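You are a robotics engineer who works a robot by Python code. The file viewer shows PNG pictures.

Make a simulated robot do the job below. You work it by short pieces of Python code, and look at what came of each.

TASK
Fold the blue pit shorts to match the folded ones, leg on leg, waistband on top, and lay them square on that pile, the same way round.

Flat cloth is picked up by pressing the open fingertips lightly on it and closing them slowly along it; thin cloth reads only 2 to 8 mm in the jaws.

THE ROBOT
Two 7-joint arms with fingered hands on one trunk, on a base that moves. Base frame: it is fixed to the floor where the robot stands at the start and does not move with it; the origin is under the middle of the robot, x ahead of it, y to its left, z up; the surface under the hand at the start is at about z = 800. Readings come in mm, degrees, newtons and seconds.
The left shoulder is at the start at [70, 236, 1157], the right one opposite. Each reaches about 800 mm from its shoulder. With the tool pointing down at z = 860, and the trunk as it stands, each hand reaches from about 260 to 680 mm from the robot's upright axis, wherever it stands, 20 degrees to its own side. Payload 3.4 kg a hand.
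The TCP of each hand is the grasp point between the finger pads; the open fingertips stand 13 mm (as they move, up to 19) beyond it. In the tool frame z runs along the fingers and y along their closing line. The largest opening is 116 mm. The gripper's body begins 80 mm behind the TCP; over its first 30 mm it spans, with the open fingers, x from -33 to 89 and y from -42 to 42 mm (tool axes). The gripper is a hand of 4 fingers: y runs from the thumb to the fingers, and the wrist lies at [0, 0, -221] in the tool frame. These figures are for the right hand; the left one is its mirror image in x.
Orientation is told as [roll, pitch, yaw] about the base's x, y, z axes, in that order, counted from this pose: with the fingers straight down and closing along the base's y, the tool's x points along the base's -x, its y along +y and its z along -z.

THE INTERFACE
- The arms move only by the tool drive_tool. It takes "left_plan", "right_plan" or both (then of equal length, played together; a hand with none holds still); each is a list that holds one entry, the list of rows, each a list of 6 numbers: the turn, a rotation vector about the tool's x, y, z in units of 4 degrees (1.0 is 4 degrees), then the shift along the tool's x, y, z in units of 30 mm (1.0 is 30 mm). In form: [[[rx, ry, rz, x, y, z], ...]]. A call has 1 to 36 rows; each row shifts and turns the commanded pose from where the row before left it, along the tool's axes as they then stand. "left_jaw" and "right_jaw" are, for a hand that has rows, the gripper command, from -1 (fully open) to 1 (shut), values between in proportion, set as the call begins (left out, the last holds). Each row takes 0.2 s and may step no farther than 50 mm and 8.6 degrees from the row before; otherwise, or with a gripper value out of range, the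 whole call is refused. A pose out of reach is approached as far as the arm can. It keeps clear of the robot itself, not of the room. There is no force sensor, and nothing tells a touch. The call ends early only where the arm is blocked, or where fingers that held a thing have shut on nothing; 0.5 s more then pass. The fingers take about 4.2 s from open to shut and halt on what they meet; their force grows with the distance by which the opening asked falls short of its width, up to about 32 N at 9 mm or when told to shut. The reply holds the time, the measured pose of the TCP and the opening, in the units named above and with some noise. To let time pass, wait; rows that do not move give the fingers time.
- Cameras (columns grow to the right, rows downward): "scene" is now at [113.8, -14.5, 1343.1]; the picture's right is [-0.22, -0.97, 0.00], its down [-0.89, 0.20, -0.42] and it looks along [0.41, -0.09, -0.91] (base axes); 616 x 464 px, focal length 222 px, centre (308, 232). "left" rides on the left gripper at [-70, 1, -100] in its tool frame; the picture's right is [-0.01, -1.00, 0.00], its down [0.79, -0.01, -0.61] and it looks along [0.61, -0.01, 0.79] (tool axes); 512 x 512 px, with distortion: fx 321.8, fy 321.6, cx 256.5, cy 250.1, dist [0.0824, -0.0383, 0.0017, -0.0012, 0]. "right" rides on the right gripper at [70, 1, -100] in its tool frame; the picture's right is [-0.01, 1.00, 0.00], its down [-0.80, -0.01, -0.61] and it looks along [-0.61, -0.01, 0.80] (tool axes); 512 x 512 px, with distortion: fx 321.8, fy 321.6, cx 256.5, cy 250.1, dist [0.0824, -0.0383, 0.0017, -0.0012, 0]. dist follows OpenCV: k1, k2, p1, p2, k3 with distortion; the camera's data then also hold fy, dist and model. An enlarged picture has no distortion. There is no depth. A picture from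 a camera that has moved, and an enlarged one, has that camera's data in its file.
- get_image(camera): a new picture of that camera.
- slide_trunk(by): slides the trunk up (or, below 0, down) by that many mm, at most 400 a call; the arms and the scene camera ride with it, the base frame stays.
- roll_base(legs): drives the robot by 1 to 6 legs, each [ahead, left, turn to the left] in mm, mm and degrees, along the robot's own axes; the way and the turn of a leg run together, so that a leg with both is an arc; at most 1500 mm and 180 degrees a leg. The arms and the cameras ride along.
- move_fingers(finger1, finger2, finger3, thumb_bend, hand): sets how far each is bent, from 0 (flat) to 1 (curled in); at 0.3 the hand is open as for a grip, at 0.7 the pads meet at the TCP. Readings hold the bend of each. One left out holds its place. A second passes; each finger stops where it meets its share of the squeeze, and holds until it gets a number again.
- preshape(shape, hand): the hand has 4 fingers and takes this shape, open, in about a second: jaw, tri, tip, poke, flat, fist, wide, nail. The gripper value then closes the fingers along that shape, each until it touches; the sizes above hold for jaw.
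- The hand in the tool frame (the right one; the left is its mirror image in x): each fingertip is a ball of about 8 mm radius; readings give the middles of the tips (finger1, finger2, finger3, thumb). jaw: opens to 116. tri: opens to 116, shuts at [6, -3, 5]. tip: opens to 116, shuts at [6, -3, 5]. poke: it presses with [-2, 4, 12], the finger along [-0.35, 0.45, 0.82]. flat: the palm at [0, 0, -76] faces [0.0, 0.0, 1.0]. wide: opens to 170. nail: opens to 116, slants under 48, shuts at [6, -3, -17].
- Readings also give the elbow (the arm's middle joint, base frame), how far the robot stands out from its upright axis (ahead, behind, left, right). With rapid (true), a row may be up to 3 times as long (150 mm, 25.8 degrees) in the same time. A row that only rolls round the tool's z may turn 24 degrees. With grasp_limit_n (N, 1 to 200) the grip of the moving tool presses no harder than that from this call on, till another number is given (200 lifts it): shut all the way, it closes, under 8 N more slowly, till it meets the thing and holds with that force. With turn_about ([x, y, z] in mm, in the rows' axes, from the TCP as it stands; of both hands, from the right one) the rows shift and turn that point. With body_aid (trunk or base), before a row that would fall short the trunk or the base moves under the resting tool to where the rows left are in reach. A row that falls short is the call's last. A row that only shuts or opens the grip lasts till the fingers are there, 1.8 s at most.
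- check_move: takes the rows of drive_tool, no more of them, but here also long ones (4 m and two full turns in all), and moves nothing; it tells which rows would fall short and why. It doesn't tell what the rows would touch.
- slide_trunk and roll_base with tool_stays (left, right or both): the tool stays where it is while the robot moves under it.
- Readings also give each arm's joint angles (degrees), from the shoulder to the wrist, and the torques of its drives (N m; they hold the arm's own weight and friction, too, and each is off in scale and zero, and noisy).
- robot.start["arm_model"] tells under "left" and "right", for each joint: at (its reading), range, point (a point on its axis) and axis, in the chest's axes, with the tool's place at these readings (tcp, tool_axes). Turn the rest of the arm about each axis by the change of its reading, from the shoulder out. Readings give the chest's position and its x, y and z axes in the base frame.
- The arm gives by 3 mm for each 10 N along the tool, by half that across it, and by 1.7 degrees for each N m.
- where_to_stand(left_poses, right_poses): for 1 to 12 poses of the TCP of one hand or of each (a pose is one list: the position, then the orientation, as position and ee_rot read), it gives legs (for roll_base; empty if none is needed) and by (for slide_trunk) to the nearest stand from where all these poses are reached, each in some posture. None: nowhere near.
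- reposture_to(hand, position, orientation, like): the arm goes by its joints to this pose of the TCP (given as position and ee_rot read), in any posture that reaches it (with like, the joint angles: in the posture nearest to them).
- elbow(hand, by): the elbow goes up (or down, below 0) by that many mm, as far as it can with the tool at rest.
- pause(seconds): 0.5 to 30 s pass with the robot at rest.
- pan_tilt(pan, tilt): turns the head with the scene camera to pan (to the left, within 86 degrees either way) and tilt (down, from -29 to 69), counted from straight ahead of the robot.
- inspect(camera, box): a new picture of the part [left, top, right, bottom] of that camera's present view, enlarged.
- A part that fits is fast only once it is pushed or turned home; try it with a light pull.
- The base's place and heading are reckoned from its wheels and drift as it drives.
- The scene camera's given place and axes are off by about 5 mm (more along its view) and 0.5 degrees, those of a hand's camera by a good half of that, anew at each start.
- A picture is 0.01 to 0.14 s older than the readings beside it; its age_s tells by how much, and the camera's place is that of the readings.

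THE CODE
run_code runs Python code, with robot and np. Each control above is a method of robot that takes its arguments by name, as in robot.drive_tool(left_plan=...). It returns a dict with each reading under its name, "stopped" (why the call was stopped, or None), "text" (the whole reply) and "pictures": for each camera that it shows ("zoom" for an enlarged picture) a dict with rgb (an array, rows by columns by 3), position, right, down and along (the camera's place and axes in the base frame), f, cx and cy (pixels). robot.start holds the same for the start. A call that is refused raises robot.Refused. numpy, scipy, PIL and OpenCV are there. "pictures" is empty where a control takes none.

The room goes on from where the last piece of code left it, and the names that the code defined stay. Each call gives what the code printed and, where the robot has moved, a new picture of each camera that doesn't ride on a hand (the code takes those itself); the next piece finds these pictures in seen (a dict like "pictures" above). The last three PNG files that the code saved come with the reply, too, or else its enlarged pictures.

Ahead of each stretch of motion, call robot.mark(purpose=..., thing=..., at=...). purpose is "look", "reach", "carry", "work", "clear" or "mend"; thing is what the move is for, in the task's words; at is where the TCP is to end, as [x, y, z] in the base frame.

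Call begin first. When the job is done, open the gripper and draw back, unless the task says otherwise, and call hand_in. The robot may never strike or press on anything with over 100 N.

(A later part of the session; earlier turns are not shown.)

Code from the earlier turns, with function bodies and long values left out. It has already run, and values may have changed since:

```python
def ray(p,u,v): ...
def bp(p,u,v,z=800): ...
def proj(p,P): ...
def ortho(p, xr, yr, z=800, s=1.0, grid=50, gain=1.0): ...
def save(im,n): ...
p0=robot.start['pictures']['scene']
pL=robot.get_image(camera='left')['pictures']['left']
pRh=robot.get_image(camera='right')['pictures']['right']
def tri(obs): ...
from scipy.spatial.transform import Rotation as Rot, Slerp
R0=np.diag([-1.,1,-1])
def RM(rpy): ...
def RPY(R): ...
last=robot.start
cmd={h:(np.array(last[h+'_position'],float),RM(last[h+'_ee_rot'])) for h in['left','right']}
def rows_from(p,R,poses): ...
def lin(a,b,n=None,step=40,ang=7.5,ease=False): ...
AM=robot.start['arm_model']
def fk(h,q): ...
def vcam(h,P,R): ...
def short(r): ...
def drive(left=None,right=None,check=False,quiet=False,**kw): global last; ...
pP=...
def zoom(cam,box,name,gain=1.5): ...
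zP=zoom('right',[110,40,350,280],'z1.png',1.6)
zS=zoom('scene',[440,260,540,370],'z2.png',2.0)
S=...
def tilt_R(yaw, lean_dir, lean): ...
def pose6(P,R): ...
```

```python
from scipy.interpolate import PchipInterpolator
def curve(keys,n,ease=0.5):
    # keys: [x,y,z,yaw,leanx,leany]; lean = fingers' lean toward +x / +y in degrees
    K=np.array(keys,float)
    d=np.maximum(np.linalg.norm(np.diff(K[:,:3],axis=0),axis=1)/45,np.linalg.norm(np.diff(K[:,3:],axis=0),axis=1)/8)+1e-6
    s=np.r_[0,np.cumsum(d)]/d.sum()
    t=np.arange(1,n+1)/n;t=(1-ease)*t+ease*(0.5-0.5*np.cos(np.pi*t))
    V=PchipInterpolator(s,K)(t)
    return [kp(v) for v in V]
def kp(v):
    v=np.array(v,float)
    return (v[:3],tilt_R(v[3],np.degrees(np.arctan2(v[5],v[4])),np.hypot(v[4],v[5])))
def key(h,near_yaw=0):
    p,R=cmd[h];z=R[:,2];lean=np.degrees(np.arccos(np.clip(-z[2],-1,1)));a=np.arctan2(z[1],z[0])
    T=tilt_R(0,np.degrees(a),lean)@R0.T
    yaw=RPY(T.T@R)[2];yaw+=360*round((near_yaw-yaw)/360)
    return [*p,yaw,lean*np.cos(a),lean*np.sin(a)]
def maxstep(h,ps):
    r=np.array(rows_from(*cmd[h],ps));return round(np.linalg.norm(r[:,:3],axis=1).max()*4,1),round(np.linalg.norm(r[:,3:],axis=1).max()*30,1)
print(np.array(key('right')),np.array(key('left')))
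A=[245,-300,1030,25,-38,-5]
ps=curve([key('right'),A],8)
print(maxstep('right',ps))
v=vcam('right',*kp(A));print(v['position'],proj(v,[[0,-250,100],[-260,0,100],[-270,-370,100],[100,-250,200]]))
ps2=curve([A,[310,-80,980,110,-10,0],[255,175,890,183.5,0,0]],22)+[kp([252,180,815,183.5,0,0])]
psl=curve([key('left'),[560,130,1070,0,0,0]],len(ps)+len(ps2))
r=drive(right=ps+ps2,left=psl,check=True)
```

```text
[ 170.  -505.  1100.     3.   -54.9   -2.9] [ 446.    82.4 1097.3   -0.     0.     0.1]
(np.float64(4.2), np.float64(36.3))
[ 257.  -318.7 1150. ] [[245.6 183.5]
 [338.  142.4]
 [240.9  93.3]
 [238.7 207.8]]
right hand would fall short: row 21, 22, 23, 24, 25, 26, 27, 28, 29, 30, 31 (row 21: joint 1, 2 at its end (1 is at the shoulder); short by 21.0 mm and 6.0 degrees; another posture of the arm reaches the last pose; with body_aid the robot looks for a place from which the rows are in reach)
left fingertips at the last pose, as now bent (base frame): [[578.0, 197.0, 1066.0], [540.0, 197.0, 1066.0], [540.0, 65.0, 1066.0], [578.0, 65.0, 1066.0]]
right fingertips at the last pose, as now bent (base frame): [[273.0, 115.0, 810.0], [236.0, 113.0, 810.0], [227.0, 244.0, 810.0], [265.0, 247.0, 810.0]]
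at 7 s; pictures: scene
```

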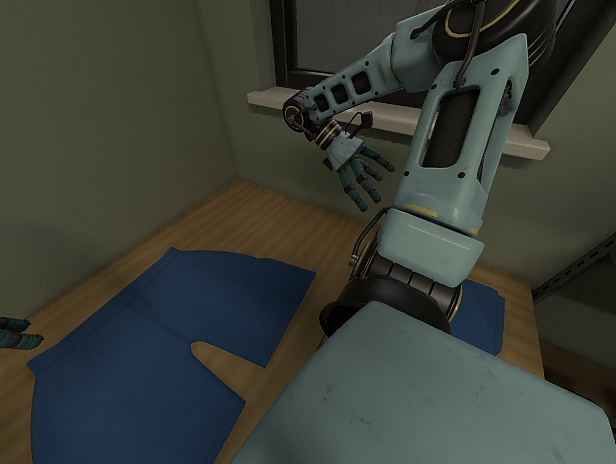

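```python
from scipy.optimize import least_squares
def to_chest(P,R,st):
    bx,by,h,dz=st;Rz=Rot.from_euler('z',h,degrees=True).as_matrix()
    return Rz.T@(np.array(P,float)-[bx-0.5,by-1.3,1157+dz]),Rz.T@R
def ik(h,P,R,st,q0,w=0.02):
    p,Q=to_chest(P,R,st);rg=np.array(AM[h]['range']);q0=np.clip(q0,rg[:,0]+.01,rg[:,1]-.01)
    def f(q):
        a,B,_=fk(h,q);return np.r_[a-p,Rot.from_matrix(B.T@Q).as_rotvec()*300,w*(q-q0)]
    s=least_squares(f,q0,bounds=(rg[:,0],rg[:,1]),max_nfev=60)
    return s.x,np.linalg.norm(s.fun[:6])
def allik(h,P,R,st,n=25,seed=0):
    rg=np.array(AM[h]['range']);rs=np.random.RandomState(seed);out=[]
    for i in range(n):
        q,e=ik(h,P,R,st,rg[:,0]+rs.rand(7)*(rg[:,1]-rg[:,0]),w=0.005)
        if e<1: out.append(q)
    return sorted(out,key=lambda q:(q[5]>0,q[0]))
ST=(3.4,0.7,0,0)
for K in([252,180,812,183.5,0,0],):
    for q in allik('right',*kp(K),ST,40):
        print(q.round(),'elbow',(fk('right',q)[2][3]+[3,0,1157]).round())
```

```text
[  26.  -23.  -71.   83.   19. -112.  165.] elbow [ 186. -104.  946.]
[  26.  -23.  -71.   83.   19. -112.  165.] elbow [ 186. -104.  946.]
[  26.  -23.  -71.   83.   19. -112.  165.] elbow [ 186. -104.  946.]
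[  26.  -23.  -71.   83.   19. -112.  165.] elbow [ 186. -104.  946.]
[  26.  -23.  -71.   83.   19. -112.  165.] elbow [ 186. -104.  946.]
[  26.  -23.  -71.   83.   19. -112.  165.] elbow [ 186. -104.  946.]
[  34.  -21.  -75.   83.   29. -109.  171.] elbow [ 212. -112.  957.]
[  34.  -21.  -76.   83.   30. -109.  172.] elbow [ 215. -113.  958.]
[  61.  -18.  -93.   83.   62.  -92. -172.] elbow [ 288. -122. 1034.]
[  62.  -18.  -94.   83.   63.  -92. -172.] elbow [ 290. -122. 1038.]
[  31.  -22.  -74.   83. -154.  110.  -10.] elbow [ 205. -110.  953.]
[  37.  -20.  -78.   83. -146.  108.   -6.] elbow [ 224. -115.  964.]
[  48.  -19.  -85.   83. -132.  101.    2.] elbow [ 259. -122.  993.]
[  69.  -19.  -99.   83. -110.   86.   11.] elbow [ 301. -119. 1064.]
[  85.  -23. -109.   83.  -93.   72.   14.] elbow [ 309. -104. 1127.]
[  85.  -23. -109.   83.  -93.   72.   14.] elbow [ 309. -104. 1127.]
[  85.  -23. -109.   83.  -93.   72.   14.] elbow [ 309. -104. 1127.]
at 7 s; pictures: none, as the robot has not moved
```

```python
def world_pts(h,q,st):
    bx,by,hd,dz=st;Rz=Rot.from_euler('z',hd,degrees=True).as_matrix()
    p,R,pts=fk(h,q)
    W=lambda x:Rz@x+[bx-0.5,by-1.3,1157+dz]
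    return np.array([W(pts[1]),W(pts[3]),W(pts[5]),W(p)])
def armdist(A,B):
    t=np.linspace(0,1,12)[:,None]
    a=np.vstack([A[i]+(A[i+1]-A[i])*t for i in range(3)]);b=np.vstack([B[i]+(B[i+1]-B[i])*t for i in range(3)])
    return np.linalg.norm(a[:,None]-b[None],axis=2).min()
def trace(seq,ql,qr):
    for st,KL,KR in seq:
        ql,el=ik('left',*kp(KL),st,ql);qr,er=ik('right',*kp(KR),st,qr)
        A=world_pts('left',ql,st);B=world_pts('right',qr,st)
        print(st[2:],'L',ql.round(),round(el),A[1].round(),'R',qr.round(),round(er),B[1].round(),'d',round(armdist(A,B)))
    return ql,qr
ql=np.array(last['left_joint angles']);qr=np.array([60,-19,-93,83,-118,92,8.])
Lw=[560,130,1070,0,0,0]
Ri=[320,-55,1010,183.5,0,0]
def S_(h,dx=0,dy=0): return (3.4+dx,0.7+dy,h,0)
seq=[(S_(0),Lw,[252,180,900,183.5,0,0]),(S_(0),Lw,[252,180,812,183.5,0,0]),(S_(0),Lw,[275,90,920,183.5,0,0]),(S_(0),Lw,Ri),(S_(-20),Lw,Ri),(S_(-40),Lw,Ri),
(S_(-40),[690,95,900,3.5,0,0],Ri),(S_(-40),[690,95,812,3.5,0,0],Ri),(S_(-40),[690,10,900,3.5,0,0],[295,-85,1050,183.5,0,0]),(S_(-40),[697,-75,965,3.5,10,0],[275,-110,1075,183.5,0,0]),(S_(-40),[705,-180,910,3.5,25,0],[282,-280,970,183.5,0,15]),(S_(-40),[712,-245,820,3.5,35,0],[290,-390,820,183.5,0,35])]
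ql,qr=trace(seq,ql,qr)
print()
seq=[(S_(-40),[580,-180,900,50,15,0],[380,-370,900,140,0,15]),(S_(-40),[451,-125,812,93.5,0,0],[464,-340,812,93.5,0,0]),(S_(-40),[451,-125,1120,93.5,0,0],[464,-340,1120,93.5,0,0]),(S_(-90),[45,-500,1120,0,0,-30],[-170,-500,1120,0,0,-30]),(S_(-90),[45,-660,1095,0,0,-65],[-170,-660,1095,0,0,-65]),(S_(-90),[45,-425,835,0,0,-55],[-170,-425,835,0,0,-55])]
_=trace(seq,ql,qr)
```

```text
(0, 0) L [106.  22. -92.  64. -78. 101. -47.] 0 [ 324.  313. 1230.] R [  67.  -20.  -84.   88. -112.  103.   11.] 0 [ 299. -116. 1065.] d 131
(0, 0) L [106.  22. -92.  64. -78. 101. -47.] 0 [ 324.  313. 1230.] R [  61.  -18.  -93.   83. -118.   93.    8.] 0 [ 287. -123. 1033.] d 193
(0, 0) L [106.  22. -92.  64. -78. 101. -47.] 0 [ 324.  313. 1230.] R [  68.   -2.  -79.  108. -108.  107.   12.] 0 [ 325. -200. 1062.] d 207
(0, 0) L [106.  22. -92.  64. -78. 101. -47.] 0 [ 324.  313. 1230.] R [ 75.  26. -62. 125. -89. 115.   3.] 0 [ 322. -331. 1103.] d 296
(-20, 0) L [109.  59. -92.  93. -79. 104. -35.] 0 [ 368.  353. 1211.] R [ 80.   4. -69. 107. -94. 112. -13.] 0 [ 245. -329. 1120.] d 303
(-40, 0) L [113.  95. -87. 110. -82. 115. -33.] 0 [ 387.  345. 1161.] R [ 84. -18. -73.  88. -96. 108. -30.] 0 [ 166. -302. 1140.] d 224
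(-40, 0) L [ 92.  76. -99.  77. -88.  83. -45.] 0 [ 445.  274. 1156.] R [ 84. -18. -73.  88. -96. 108. -30.] 0 [ 166. -302. 1140.] d 224
(-40, 0) L [  82.   71. -103.   72.  -86.   70.  -46.] 0 [ 453.  258. 1135.] R [ 84. -18. -73.  88. -96. 108. -30.] 0 [ 166. -302. 1140.] d 223
(-40, 0) L [  92.   63. -100.   72.  -87.   83.  -38.] 0 [ 470.  218. 1158.] R [ 86. -12. -67.  95. -92. 113. -27.] 0 [ 157. -329. 1151.] d 239
(-40, 0) L [ 98.  53. -99.  72. -93.  85. -27.] 0 [ 478.  171. 1181.] R [ 89.  -7. -65. 101. -86. 115. -26.] 0 [ 145. -353. 1166.] d 254
(-40, 0) L [  92.   36. -103.   65. -108.   72.  -12.] 0 [ 477.   89. 1160.] R [ 69.  27. -62. 105. -91. 103. -59.] 0 [  23. -459. 1081.] d 354
(-40, 0) L [  80.   16. -108.   41. -118.   59.   -4.] 0 [ 440.    3. 1103.] R [  55.   29.  -61.   68.  -87.   93. -102.] 0 [  -6. -448. 1027.] d 370

(-40, 0) L [  91.   42.  -99.   90. -104.   81.   50.] 0 [ 481.  119. 1157.] R [  71.   14.  -65.   64. -101.   97.  -44.] 0 [  77. -422. 1080.] d 271
(-40, 0) L [  80.   51. -100.  110. -103.   75.  104.] 0 [ 477.  167. 1118.] R [  74.  -22.  -76.   12. -113.   79.  -10.] 5 [ 166. -279. 1099.] d 208
(-40, 0) L [109.  48. -80. 103. -71. 110. 103.] 0 [ 471.  158. 1229.] R [ 106.  -22.  -54.   11. -117.  109.  -10.] 18 [ 159. -277. 1242.] d 208
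(-90, 0) L [112.  26. -86. 103. -97.  92.  76.] 0 [ 333. -307. 1256.] R [ 114.   -9.  -57.    2. -124.  105.   11.] 174 [-166. -304. 1280.] d 200
(-90, 0) L [ 103.   22. -101.   93. -143.   69.   87.] 0 [ 318. -325. 1214.] R [ 100.  -10.  -62.    2. -133.   53.   19.] 162 [-161. -326. 1217.] d 197
(-90, 0) L [  86.   15. -128.  123. -164.   92.  129.] 0 [ 288. -336. 1122.] R [  34.  -23. -147.    2. -164.   60.  128.] 280 [-112. -187.  941.] d 135
at 7 s; pictures: none, as the robot has not moved
```

```python
for u,v in[(150,210),(143,302),(0,333)]: print('carton foot',bp(p0,u,v,795))
for u,v in[(135,202),(125,301),(68,122),(131,185),(5,108)]:
    d=ray(p0,u,v);o=p0['position'];print((u,v),o+d*(350-o[1])/d[1],o+d*(570-o[0])/d[0])
A=[245,-300,1030,25,-38,-5]
ps=curve([key('right'),A],9)
psl=curve([key('left'),[555,125,1085,0,0,0]],9)
r=drive(right=ps,left=psl,check=True)
if 'every row' in r['text']:
    robot.mark(purpose="reach",thing="blue pit shorts, left hem corner",at=A[:3])
    r=drive(right=ps,left=psl,right_jaw=0.05,left_jaw=0.05)
    pA=robot.get_image(camera='right')['pictures']['right']
    save(np.clip(pA['rgb']*1.8,0,255).astype(np.uint8),'r1.png')
    print(r['right_fingertips'],r['stands out'])
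```

```text
carton foot [528.  353.3 795. ]
carton foot [268.9 352.5 795. ]
carton foot [270.8 660.9 795. ]
(135, 202) [513.5 350.  858.2] [570.  401.5 789.7]
(125, 301) [262.7 350.  854.6] [ 570.  1102.4 -153.8]
(68, 122) [ 574.6  350.  1046.7] [ 570.   346.3 1049.7]
(131, 185) [553.1 350.  878. ] [570.  364.  860.1]
(5, 108) [ 505.1  350.  1124.9] [ 570.   410.4 1088.7]
every row is in reach
left fingertips at the last pose, as now bent (base frame): [[573.0, 192.0, 1080.0], [535.0, 192.0, 1080.0], [535.0, 60.0, 1081.0], [573.0, 60.0, 1081.0]]
right fingertips at the last pose, as now bent (base frame): [[204.0, -247.0, 1050.0], [230.0, -232.0, 1028.0], [278.0, -353.0, 1003.0], [251.0, -368.0, 1026.0]]
t 10.2 stopped None
left [554.0, 125.5, 1085.3] [0.1, 0.1, 0.0] gap 54.5 q [107.2, 22.4, -89.5, 65.7, -78.3, 102.8, -45.2]
right [243.4, -299.6, 1030.8] [13.5, 36.2, 29.6] gap 54.4 q [-14.1, 134.7, 10.9, 126.2, -38.2, 94.8, 98.1]
base [3.4, 0.7, 0.0] chest [3.0, -0.7, 1157.0]
[[18.8, 35.7, 5.1], [-17.8, 35.5, 4.8], [-19.0, -35.1, 5.1], [19.3, -35.4, 3.9]] [650.0, 260.0, 380.0, 500.0]
at 10 s; pictures: scene, r1.png
```

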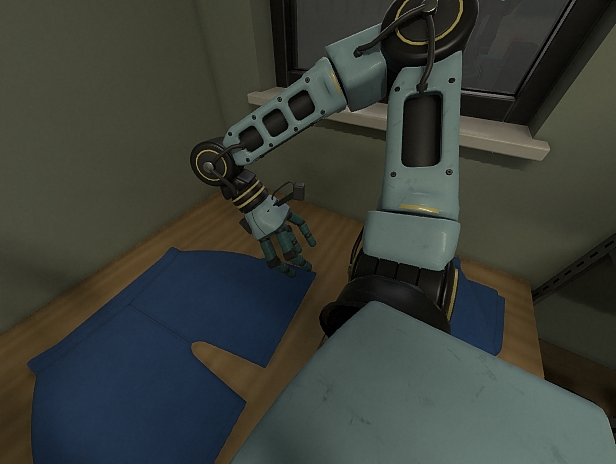

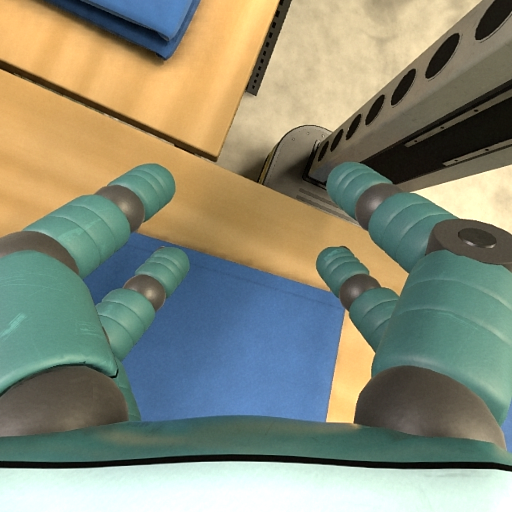

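```python
zb=zoom('right',[220,70,380,230],'z1.png',1.8)
save(ortho(pA,(-500,200),(-600,200),z=220,s=1,gain=1.8),'o1.png')
save(ortho(pA,(0,450),(-600,0),z=800,s=1.4,gain=1.5),'o2.png')
```

```text
at 10 s; pictures: z1.png, o1.png, o2.png
```

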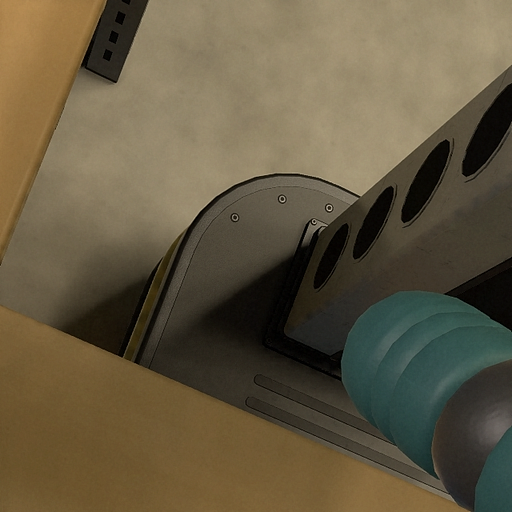

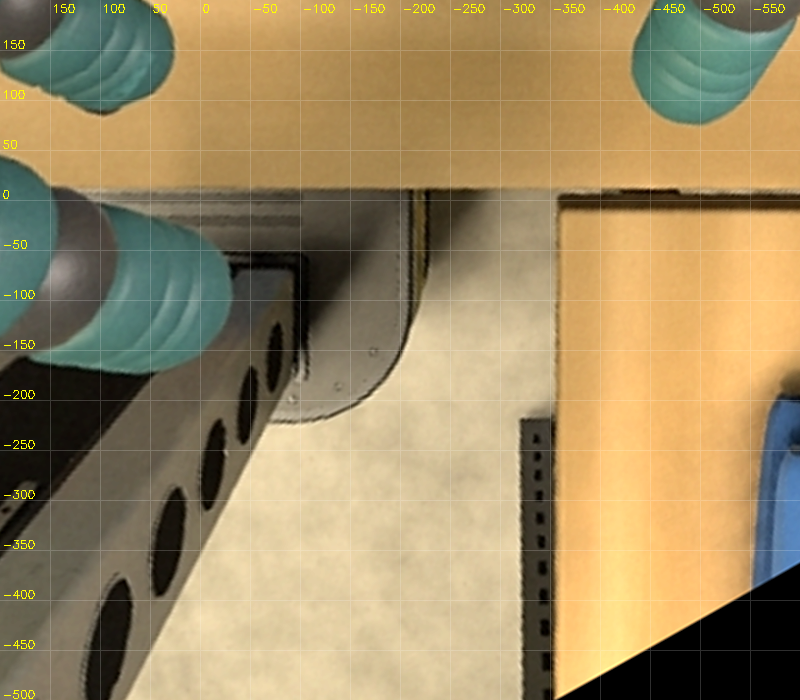

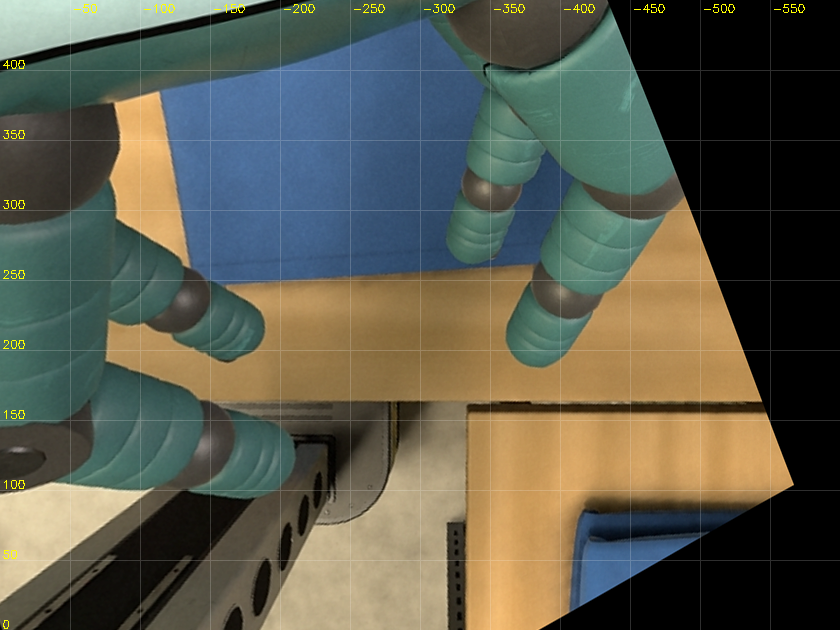

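```python
K=[272,125,900,183.5,0,0]
q,e=ik('right',*kp(K),ST,np.array([64,-12,-84,98,-112,103,10.]));print(q,e,armdist(world_pts('right',q,ST),world_pts('left',np.array(last['left_joint angles']),ST)))
robot.mark(purpose="reach",thing="blue pit shorts, left hem corner",at=K[:3])
try:
    r=robot.reposture_to(hand='right',position=K[:3],orientation=[0,0,-176.5],like=[float(x) for x in q]);last=r
    cmd['right']=kp(K);short(r);print(r['text'][:300])
    pB=robot.get_image(camera='right')['pictures']['right']
    save(np.clip(pB['rgb']*1.5,0,255).astype(np.uint8),'r1.png')
    save(ortho(pB,(150,400),(0,320),z=801,s=2.5,grid=20,gain=1.5),'o1.png')
except robot.Refused as ex: print(ex)
```

```text
[  66.2   -8.2  -81.6  100.  -111.8  104.8   10.1] 0.0006262875314778289 184.2461766921825
t 14.8 stopped None
left [553.9, 127.0, 1085.4] [0.0, 0.1, 0.0] gap 54.5 q [107.2, 22.5, -89.5, 66.0, -78.3, 102.7, -45.0]
right [272.0, 124.7, 899.9] [0.1, -0.3, -176.6] gap 54.5 q [67.6, -8.0, -82.5, 100.5, -110.4, 103.9, 11.2]
base [3.4, 0.7, 0.0] chest [3.5, 1.0, 1157.8]
t: 14.8
left_position: [553.9, 127.0, 1085.4]
left_ee_rot: [0.0, 0.1, 0.0]
left_finger_gap: 54.5
left_shape: jaw
left_bend: [0.51, 0.51, 0.51, 0.51]
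left_fingertips: [[-19.0, 34.6, 5.6], [19.4, 34.4, 5.8], [18.4, -35.1, 4.7], [-19.0, -34.8, 4.9]]
left_joint angles: [107.2, 22.5, -89.5, 66.0, -78.3,
at 15 s; pictures: scene, r1.png, o1.png
```

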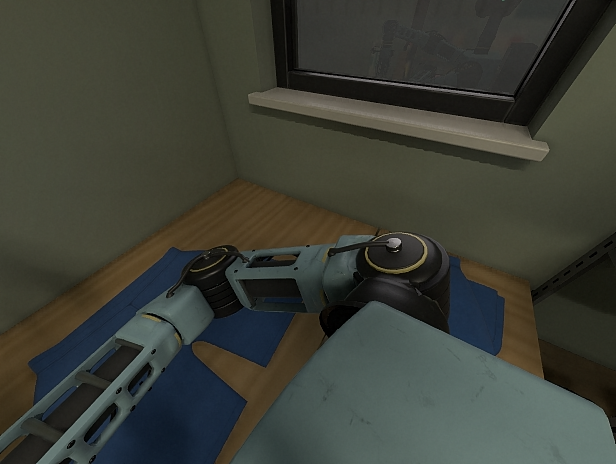

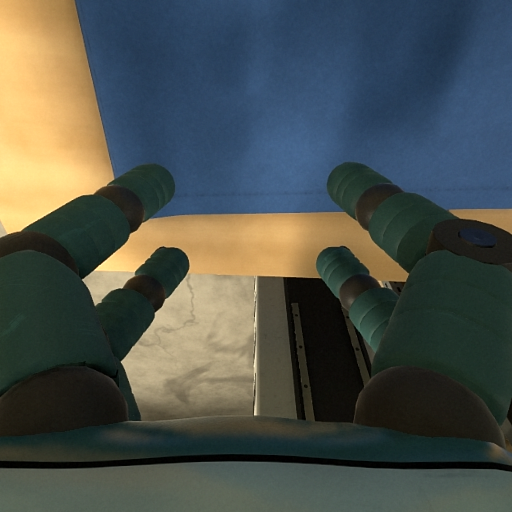

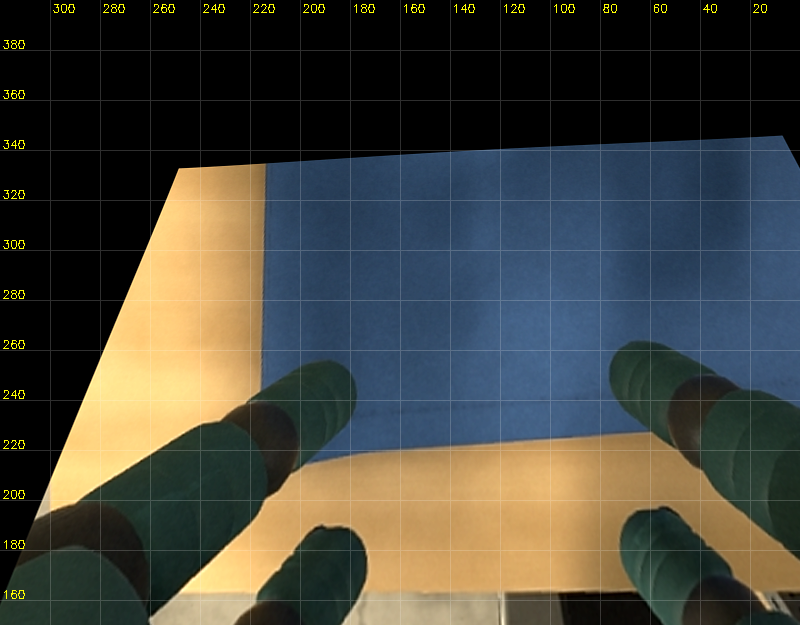

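```python
def tq(r,h): print(h,'cmd',cmd[h][0],'meas',r[h+'_position'],r[h+'_ee_rot'],'gap',r[h+'_finger_gap'],'tq',r[h+'_joint torques'],'tips',r[h+'_fingertips'])
robot.mark(purpose="reach",thing="blue pit shorts, left hem corner",at=[248,178,814])
robot.pan_tilt(pan=18,tilt=64)
ps=curve([key('right',180),[252,172,845,181,0,0],[248,178,819,181,0,0]],7)
r=drive(right=ps,check=True)
if 'every row' in r['text']:
    r=drive(right=ps,quiet=True);tq(r,'right')
    r=drive(right=[kp([248,178,814.5,181,0,0])],quiet=True);tq(r,'right')
    pB=robot.get_image(camera='right')['pictures']['right']
    save(np.clip(pB['rgb']*1.5,0,255).astype(np.uint8),'r1.png')
```

```text
every row is in reach
right fingertips at the last pose, as now bent (base frame): [[268.0, 143.0, 814.0], [230.0, 143.0, 814.0], [228.0, 213.0, 814.0], [266.0, 213.0, 814.0]]
right cmd [248. 178. 819.] meas [247.8, 177.9, 818.6] [0.0, 0.1, -178.9] gap 54.5 tq [7.47, -2.28, 3.98, 1.73, -0.04, -0.1, 0.11] tips [[18.8, 35.7, 5.1], [-17.8, 35.5, 4.8], [-19.0, -35.1, 5.1], [19.3, -35.4, 3.9]]
right cmd [248.  178.  814.5] meas [247.8, 178.1, 815.3] [0.1, 0.1, -178.9] gap 54.7 tq [7.51, -2.81, 3.71, 0.72, 0.04, -0.11, 0.09] tips [[19.5, 36.0, 5.2], [-18.2, 36.3, 5.0], [-19.0, -35.1, 5.1], [19.3, -35.4, 3.9]]
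at 20 s; pictures: scene, r1.png
```

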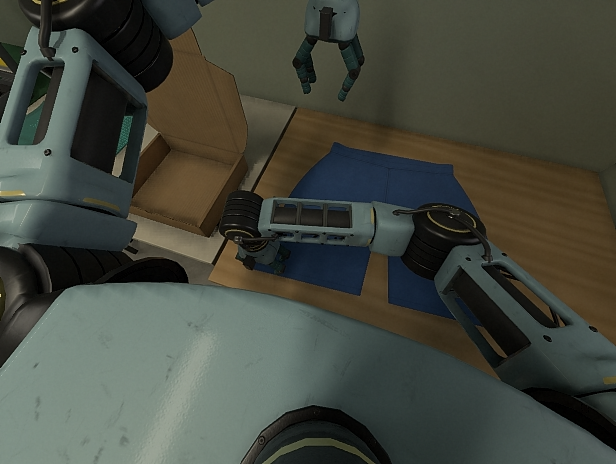

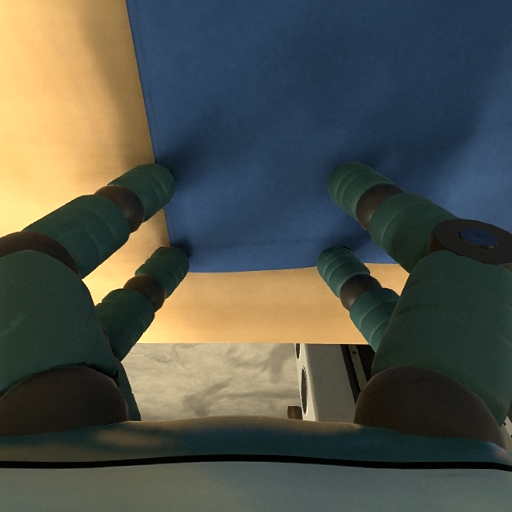

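```python
robot.mark(purpose="work",thing="pinch the left hem corner of the blue pit shorts",at=[248,162,813])
ps=[kp([248,178-16*min(1,i/10),813,181,0,0]) for i in range(1,13)]
r=drive(right=ps,right_jaw=1,quiet=True);tq(r,'right')
def hand(h,name,gain=1.5):
    p=robot.get_image(camera=h)['pictures'][h];save(np.clip(p['rgb']*float(gain),0,255).astype(np.uint8),name);return p
pB=hand('right','r1.png')
z=zoom('right',[150,110,370,330],'z1.png',2.0)
```

```text
right cmd [248. 162. 813.] meas [248.0, 161.6, 814.8] [0.2, 0.1, -178.9] gap 2.2 tq [6.73, -2.47, 3.07, 0.9, 0.02, -0.38, 0.11] tips [[19.2, 18.9, 3.5], [-19.8, 18.6, 4.0], [-19.2, 3.6, 1.5], [18.1, 2.2, 1.9]]
at 23 s; pictures: scene, r1.png, z1.png
```

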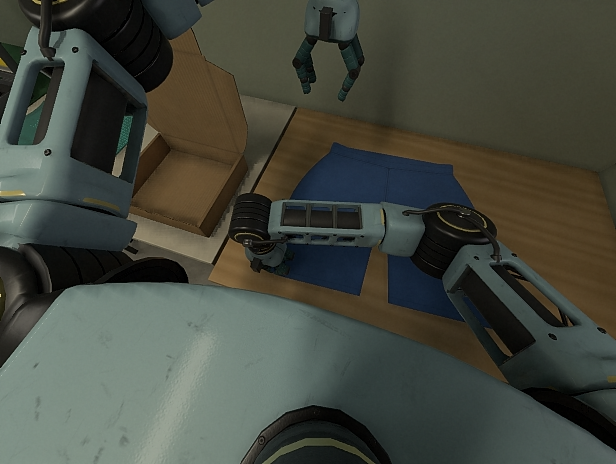

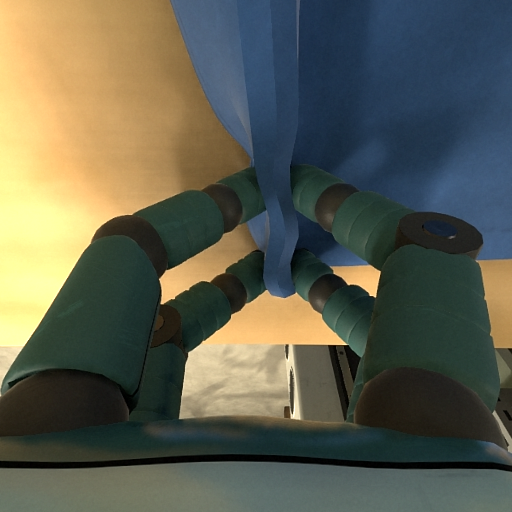

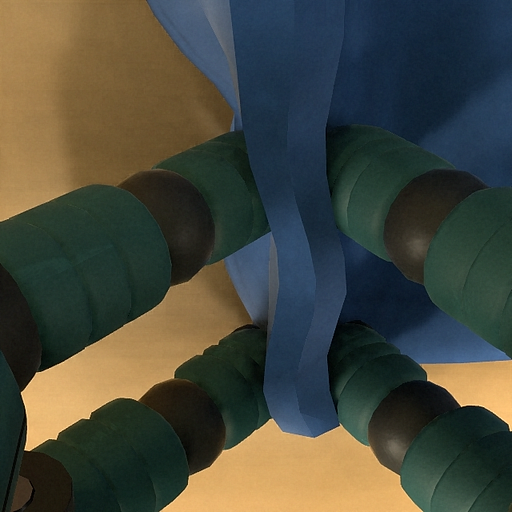

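```python
Ri=[345,-20,940,181,0,0]
ps=curve([key('right',180),[256,145,855,181,0,0],[295,70,915,181,0,0],Ri],13)
r=drive(right=ps,check=True)
if 'every row' in r['text']:
    robot.mark(purpose="work",thing="fold the left leg of the blue pit shorts over the right",at=Ri[:3])
    r=drive(right=ps);tq(r,'right')
    pB=hand('right','r1.png');pC=hand('left','l1.png')
```

```text
every row is in reach
right fingertips at the last pose, as now bent (base frame): [[365.0, -39.0, 936.0], [327.0, -39.0, 937.0], [326.0, -24.0, 939.0], [363.0, -22.0, 938.0]]
t 26.3 stopped None
left [553.9, 126.4, 1085.4] [0.1, 0.1, 0.0] gap 54.5 q [107.2, 22.5, -89.5, 66.1, -78.3, 102.7, -45.0]
right [344.8, -20.7, 939.9] [0.0, 0.0, -178.9] gap 2.0 q [80.9, 24.3, -81.2, 118.3, -95.2, 98.3, 1.9]
base [3.4, 0.7, 0.0] chest [3.7, 0.4, 1158.0]
right cmd [345. -20. 940.] meas [344.8, -20.7, 939.9] [0.0, 0.0, -178.9] gap 2.0 tq [10.28, -0.01, 4.19, 0.02, 0.05, 0.0, 0.1] tips [[19.4, 17.8, 4.1], [-19.8, 18.6, 4.0], [-19.2, 3.6, 1.5], [18.4, 2.9, 1.7]]
at 27 s; pictures: scene, r1.png, l1.png
```

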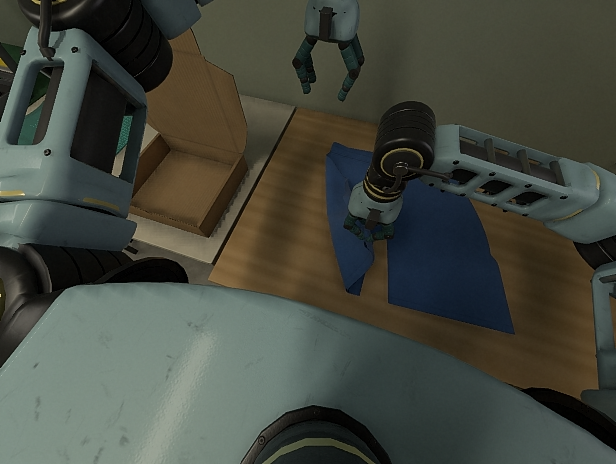

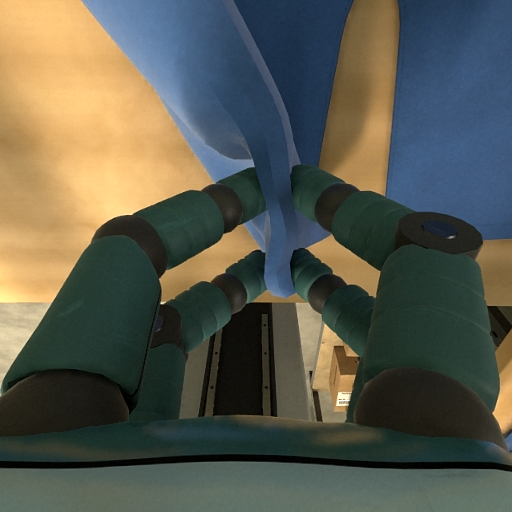

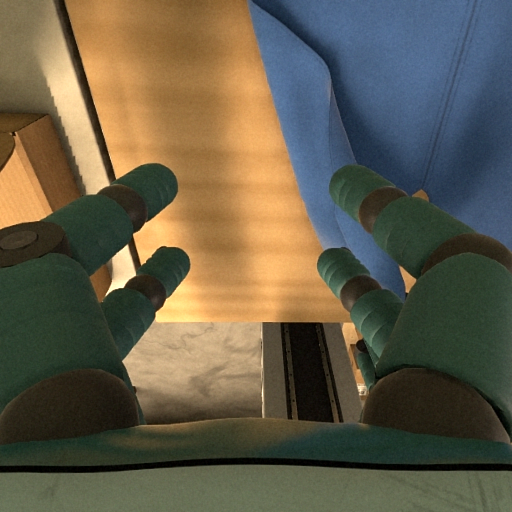

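```python
z=zoom('scene',[290,110,530,345],'z1.png',1.8)
def virt(K,st,cur=None):
    cur=cur or (*last['robot x, y, heading'],0)
    P,R=kp(K);p,Q=to_chest(P,R,st);Rz=Rot.from_euler('z',cur[2],degrees=True).as_matrix()
    return (Rz@p+[cur[0]-0.5,cur[1]-1.3,1157],Rz@Q)
def vcheck(seq):
    L=[virt(KL,st) for st,KL,KR in seq];Rr=[virt(KR,st) for st,KL,KR in seq]
    r=robot.check_move(left_plan=[rows_from(*cmd['left'],L)],right_plan=[rows_from(*cmd['right'],Rr)])
    print('\n'.join(l for l in r['text'].split('\n') if 'fingertips at' not in l))
Lw=key('left')
for S2 in[(40,-30,-35,0),(30,-30,-32,0)]:
    mid=tuple((np.array(S2)+[3.4,.7,0,0])/2)
    seq=[(mid,Lw,Ri),(S2,Lw,Ri),(S2,[680,80,900,3.5,0,0],Ri),(S2,[690,85,813,3.5,0,0],Ri),(S2,[692,20,880,3.5,0,0],[300,-60,1000,181,0,0]),(S2,[697,-75,925,3.5,10,0],[275,-110,1040,183.5,0,0]),(S2,[703,-160,885,3.5,25,5],[275,-250,950,183.5,0,15]),(S2,[708,-205,822,3.5,30,15],[280,-340,822,183.5,0,40]),(S2,[600,-170,900,50,15,0],[380,-370,900,140,0,15]),(S2,[451,-125,812,93.5,0,0],[464,-340,812,93.5,0,0]),(S2,[451,-125,1120,93.5,0,0],[464,-340,1120,93.5,0,0])]
    vcheck(seq)
    _=trace(seq,np.array(last['left_joint angles']),np.array(last['right_joint angles']))
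```

```text
every row is in reach
(np.float64(-17.5), np.float64(0.0)) L [110.  59. -89.  96. -78. 106. -34.] 0 [ 372.  351. 1214.] R [ 82.   0. -84. 102. -96.  97.  -8.] 0 [ 282. -316. 1125.] d 255
(-35, 0) L [ 85.  94. -57. 115. -77. 115. -31.] 0 [ 393.  345. 1172.] R [ 83. -21. -86.  88. -96.  96. -18.] 0 [ 230. -301. 1131.] d 184
(-35, 0) L [ 69.  76. -71.  89. -95.  89. -39.] 0 [ 453.  283. 1132.] R [ 83. -21. -86.  88. -96.  96. -18.] 0 [ 230. -301. 1131.] d 184
(-35, 0) L [ 61.  71. -75.  81. -97.  77. -42.] 0 [ 459.  269. 1108.] R [ 83. -21. -86.  88. -96.  96. -18.] 0 [ 230. -301. 1131.] d 184
(-35, 0) L [ 70.  64. -73.  81. -98.  88. -36.] 0 [ 478.  237. 1116.] R [ 87. -12. -77. 104. -90. 104. -11.] 0 [ 221. -346. 1150.] d 197
(-35, 0) L [  77.   53.  -73.   82. -108.   90.  -24.] 0 [ 497.  182. 1122.] R [ 88.  -2. -70. 113. -83. 109. -12.] 0 [ 204. -388. 1159.] d 238
(-35, 0) L [  76.   36.  -82.   76. -126.   86.  -11.] 0 [ 499.  105. 1104.] R [ 69.  37. -68. 125. -89.  95. -43.] 0 [  60. -507. 1083.] d 349
(-35, 0) L [  73.   14.  -89.   47. -134.   82.  -11.] 0 [ 466.    5. 1080.] R [ 47.  49. -64.  98. -78.  81. -89.] 0 [ -22. -505. 1030.] d 366
(-35, 0) L [  68.   40.  -70.   95. -121.   96.   44.] 0 [ 495.  130. 1083.] R [ 69.  31. -69.  88. -94.  94. -31.] 0 [  85. -494. 1077.] d 292
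(-35, 0) L [  48.   47.  -67.  116. -119.   94.  101.] 0 [ 466.  179. 1028.] R [  68.    6.  -78.   61. -114.   87.   15.] 0 [ 169. -411. 1059.] d 215
(-35, 0) L [100.  44. -67. 110. -72. 115. 110.] 0 [ 500.  143. 1205.] R [100.   1. -66.  53. -97. 115.  14.] 0 [ 192. -397. 1216.] d 215
every row is in reach
(np.float64(-16.0), np.float64(0.0)) L [109.  55. -90.  93. -78. 106. -35.] 0 [ 366.  347. 1217.] R [ 82.   2. -84. 102. -96.  97.  -7.] 0 [ 283. -316. 1125.] d 255
(-32, 0) L [113.  87. -86. 111. -79. 114. -31.] 0 [ 388.  344. 1175.] R [ 83. -19. -85.  88. -96.  96. -17.] 0 [ 233. -302. 1131.] d 204
(-32, 0) L [ 91.  69. -98.  82. -89.  83. -41.] 0 [ 448.  275. 1156.] R [ 83. -19. -85.  88. -96.  96. -17.] 0 [ 233. -302. 1131.] d 201
(-32, 0) L [  81.   64. -101.   74.  -89.   71.  -45.] 0 [ 457.  256. 1130.] R [ 83. -19. -85.  88. -96.  96. -17.] 0 [ 233. -302. 1131.] d 197
(-32, 0) L [ 89.  57. -98.  74. -88.  81. -38.] 0 [ 471.  225. 1149.] R [ 87.  -9. -77. 104. -90. 104. -10.] 0 [ 225. -347. 1150.] d 212
(-32, 0) L [ 93.  46. -98.  75. -95.  80. -25.] 0 [ 484.  174. 1166.] R [ 88.   0. -70. 113. -83. 109. -11.] 0 [ 208. -389. 1160.] d 250
(-32, 0) L [  90.   29. -104.   68. -111.   75.  -10.] 0 [ 483.   91. 1150.] R [ 69.  40. -68. 126. -89.  94. -42.] 0 [  63. -512. 1086.] d 348
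(-32, 0) L [  79.    2. -108.   30. -114.   73.  -15.] 0 [ 430.  -22. 1098.] R [ 46.  52. -64.  99. -77.  79. -89.] 0 [ -20. -513. 1036.] d 364
(-32, 0) L [  88.   37.  -94.   89. -107.   83.   46.] 0 [ 487.  128. 1146.] R [ 69.  34. -69.  90. -93.  93. -30.] 0 [  86. -499. 1080.] d 292
(-32, 0) L [  74.   45.  -95.  111. -106.   79.  104.] 0 [ 478.  172. 1098.] R [  68.    9.  -78.   63. -113.   87.   16.] 0 [ 170. -417. 1061.] d 215
(-32, 0) L [104.  41. -74. 105. -72. 112. 105.] 0 [ 478.  154. 1221.] R [100.   4. -67.  54. -96. 115.  15.] 0 [ 193. -402. 1216.] d 215
at 28 s; pictures: scene, z1.png
```

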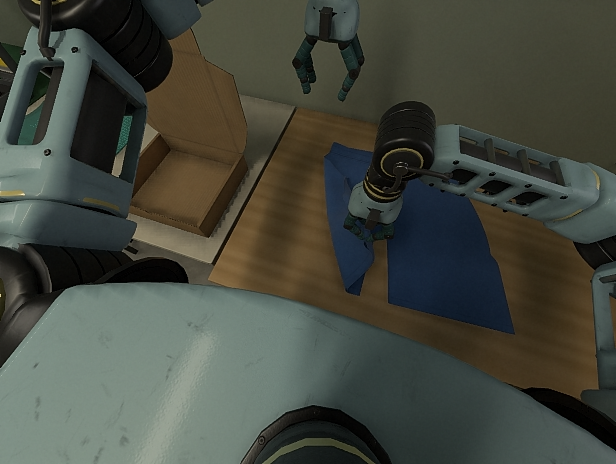

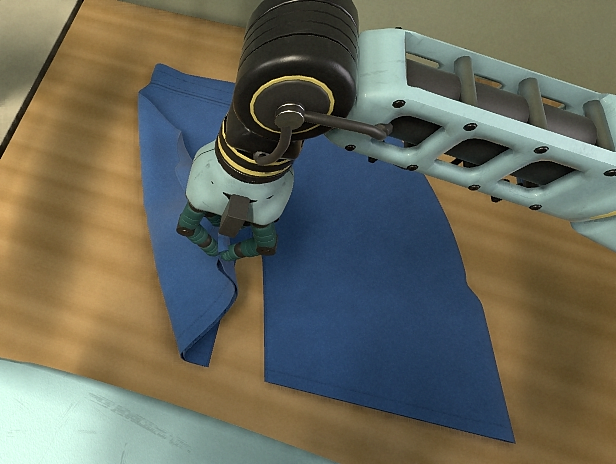

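```python
Lw=[640,90,1000,2,15,0]
ps=curve([key('left'),Lw],6)
r=drive(left=ps,check=True)
if 'every row' in r['text']:
    robot.mark(purpose="reach",thing="blue pit shorts, left waistband corner",at=[690,85,815])
    r=drive(left=ps)
    pC=hand('left','l0.png')
    r=robot.roll_base(legs=[[39,-20,-33]],tool_stays='both');last=r;print(r['text'])
    pD=hand('left','l1.png')
```

```text
every row is in reach
left fingertips at the last pose, as now bent (base frame): [[657.0, 126.0, 1000.0], [620.0, 125.0, 991.0], [623.0, 55.0, 991.0], [660.0, 56.0, 1001.0]]
t 29.9 stopped None
left [638.7, 91.4, 1000.5] [-0.7, -14.8, 2.0] gap 54.5 q [98.9, 15.1, -94.4, 58.7, -91.8, 81.7, -44.1]
right [344.8, -20.8, 940.3] [0.0, 0.0, -178.9] gap 2.0 q [80.9, 24.2, -81.2, 118.3, -95.1, 98.4, 1.9]
base [3.4, 0.7, 0.0] chest [3.8, 0.1, 1158.0]
t: 35.2
left_position: [638.9, 92.7, 1000.0]
left_ee_rot: [-0.6, -15.0, 2.0]
left_finger_gap: 54.5
left_shape: jaw
left_bend: [0.51, 0.51, 0.51, 0.51]
left_fingertips: [[-19.0, 34.6, 5.6], [19.4, 34.4, 5.8], [18.4, -35.1, 4.7], [-19.0, -34.8, 4.9]]
left_joint angles: [105.4, 86.9, -95.1, 113.1, -98.3, 91.1, -29.8]
left_joint torques: [6.33, -3.36, 8.26, -1.04, -0.35, 0.1, -0.04]
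left_elbow: [401.0, 335.0, 1166.0]
right_position: [345.1, -19.8, 940.0]
right_ee_rot: [0.2, 0.2, -179.1]
right_finger_gap: 2.2
right_shape: jaw
right_bend: [0.63, 0.63, 0.76, 0.7]
right_fingertips: [[19.4, 17.8, 4.1], [-19.8, 18.6, 4.0], [-19.2, 3.6, 1.5], [18.4, 2.9, 1.7]]
right_joint angles: [84.3, -19.0, -85.8, 88.9, -95.9, 96.0, -16.4]
right_joint torques: [7.82, -0.27, 4.5, -0.03, -0.04, -0.08, 0.09]
right_elbow: [233.0, -304.0, 1134.0]
trunk travel left (down, up): [-663.0, 277.0]
robot x, y, heading: [29.5, -28.8, -32.7]
stands out: [500.0, 260.0, 570.0, 300.0]
chest position: [34.4, -28.8, 1156.6]
chest axes: [[0.8396, -0.5433, -0.0021], [0.5433, 0.8396, -0.0024], [0.003, 0.0009, 1.0]]
head pan, tilt: [18.0, 64.1]
at 35 s; pictures: scene, l0.png, l1.png
```

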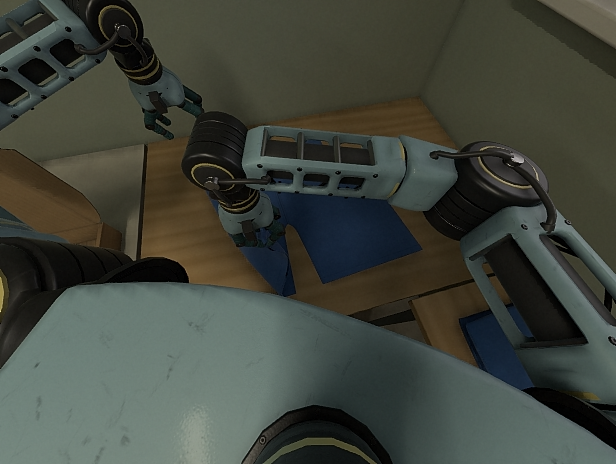

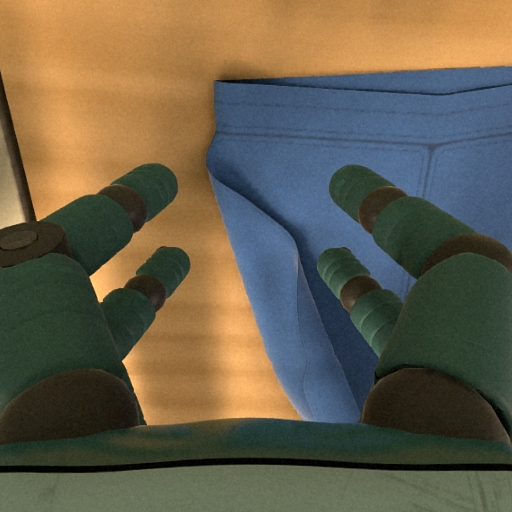

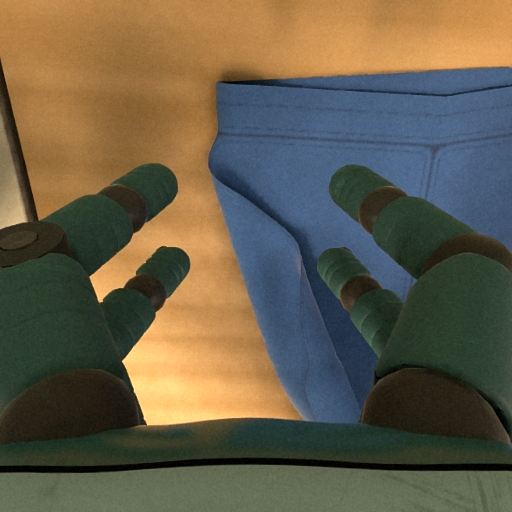

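```python
save(ortho(pD,(560,780),(-120,200),z=803,s=2.5,grid=20,gain=1.3),'o1.png')
z=zoom('left',[180,50,340,210],'z1.png',1.4)
for zz in(800,810,820): print(zz,bp(pD,218,82,zz),bp(pD,217,135,zz),bp(pD,209,160,zz))
```

```text
800 [706.1 126.3 800. ] [663.9 127.6 800. ] [641.6 135.2 800. ]
810 [705.3 125.3 810. ] [664.4 126.6 810. ] [642.8 134.  810. ]
820 [704.5 124.3 820. ] [665.  125.6 820. ] [644.1 132.7 820. ]
at 37 s; pictures: o1.png, z1.png
```

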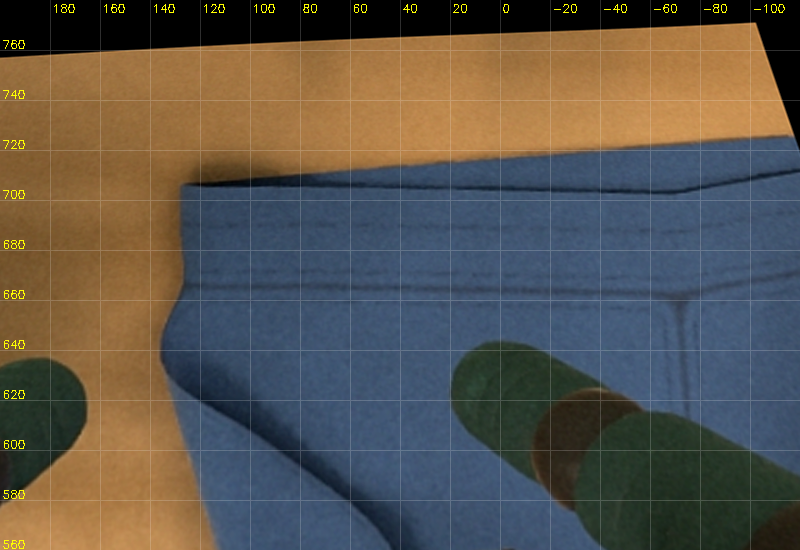

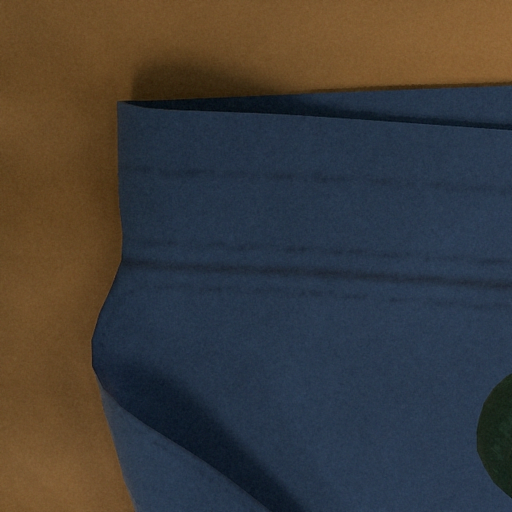

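```python
def sync(r=None,hands=('left','right')):
    r=r or last
    for h in hands: cmd[h]=(np.array(r[h+'_position'],float),RM(r[h+'_ee_rot']))
sync()
robot.mark(purpose="reach",thing="blue pit shorts, left waistband corner",at=[677,87,814])
ps=curve([key('left'),[676,87,880,2,0,0],[677,87,819,2,0,0]],9)
r=drive(left=ps,check=True)
if 'every row' in r['text']:
    r=drive(left=ps,quiet=True);tq(r,'left')
    pD=hand('left','l0.png')
```

```text
every row is in reach
left fingertips at the last pose, as now bent (base frame): [[694.0, 121.0, 815.0], [656.0, 120.0, 815.0], [659.0, 50.0, 815.0], [697.0, 51.0, 815.0]]
left cmd [677.  87. 819.] meas [677.2, 87.4, 819.3] [0.0, -0.3, 1.8] gap 54.7 tq [9.38, 0.63, 8.0, -0.55, -0.1, 0.1, 0.02] tips [[-19.1, 36.4, 5.7], [19.4, 34.4, 5.8], [18.4, -35.1, 4.7], [-19.0, -34.8, 4.9]]
at 39 s; pictures: scene, l0.png
```

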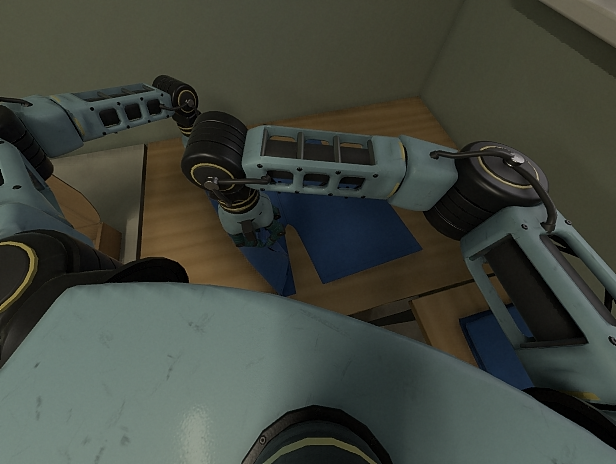

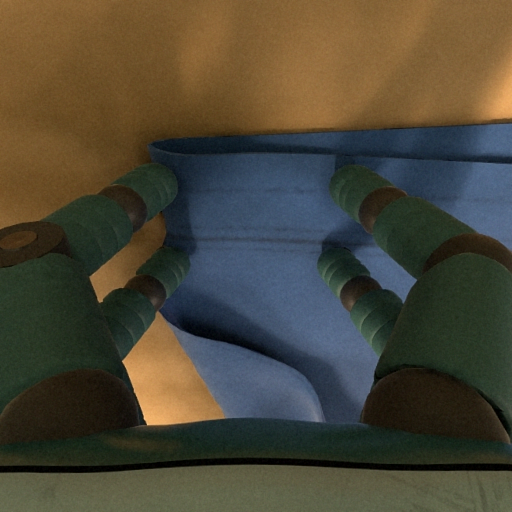

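```python
robot.mark(purpose="work",thing="pinch the left waistband corner of the blue pit shorts",at=[677,76,813])
r=drive(left=[kp([677,87,816,2,0,0]),kp([677,87,813.5,2,0,0])],quiet=True);tq(r,'left')
ps=[kp([677,87-11*min(1,i/10),813,2,0,0]) for i in range(1,13)]
r=drive(left=ps,left_jaw=1,quiet=True);tq(r,'left')
pD=hand('left','l0.png')
```

```text
left cmd [677.   87.  813.5] meas [677.2, 86.8, 815.3] [-0.1, -0.4, 1.8] gap 54.7 tq [7.4, 0.13, 6.65, -0.38, -0.13, 0.28, -0.01] tips [[-19.1, 36.4, 5.7], [19.4, 34.4, 5.8], [18.4, -35.1, 4.7], [-19.0, -34.8, 4.9]]
left cmd [677.  76. 813.] meas [677.6, 74.4, 814.6] [-0.2, -0.4, 1.7] gap 14.4 tq [7.47, 1.16, 6.27, -1.19, -0.41, 0.2, 0.0] tips [[-19.0, -1.2, 3.4], [19.6, -2.9, 1.4], [18.8, -19.9, 3.5], [-18.9, -17.9, 3.2]]
at 43 s; pictures: scene, l0.png
```

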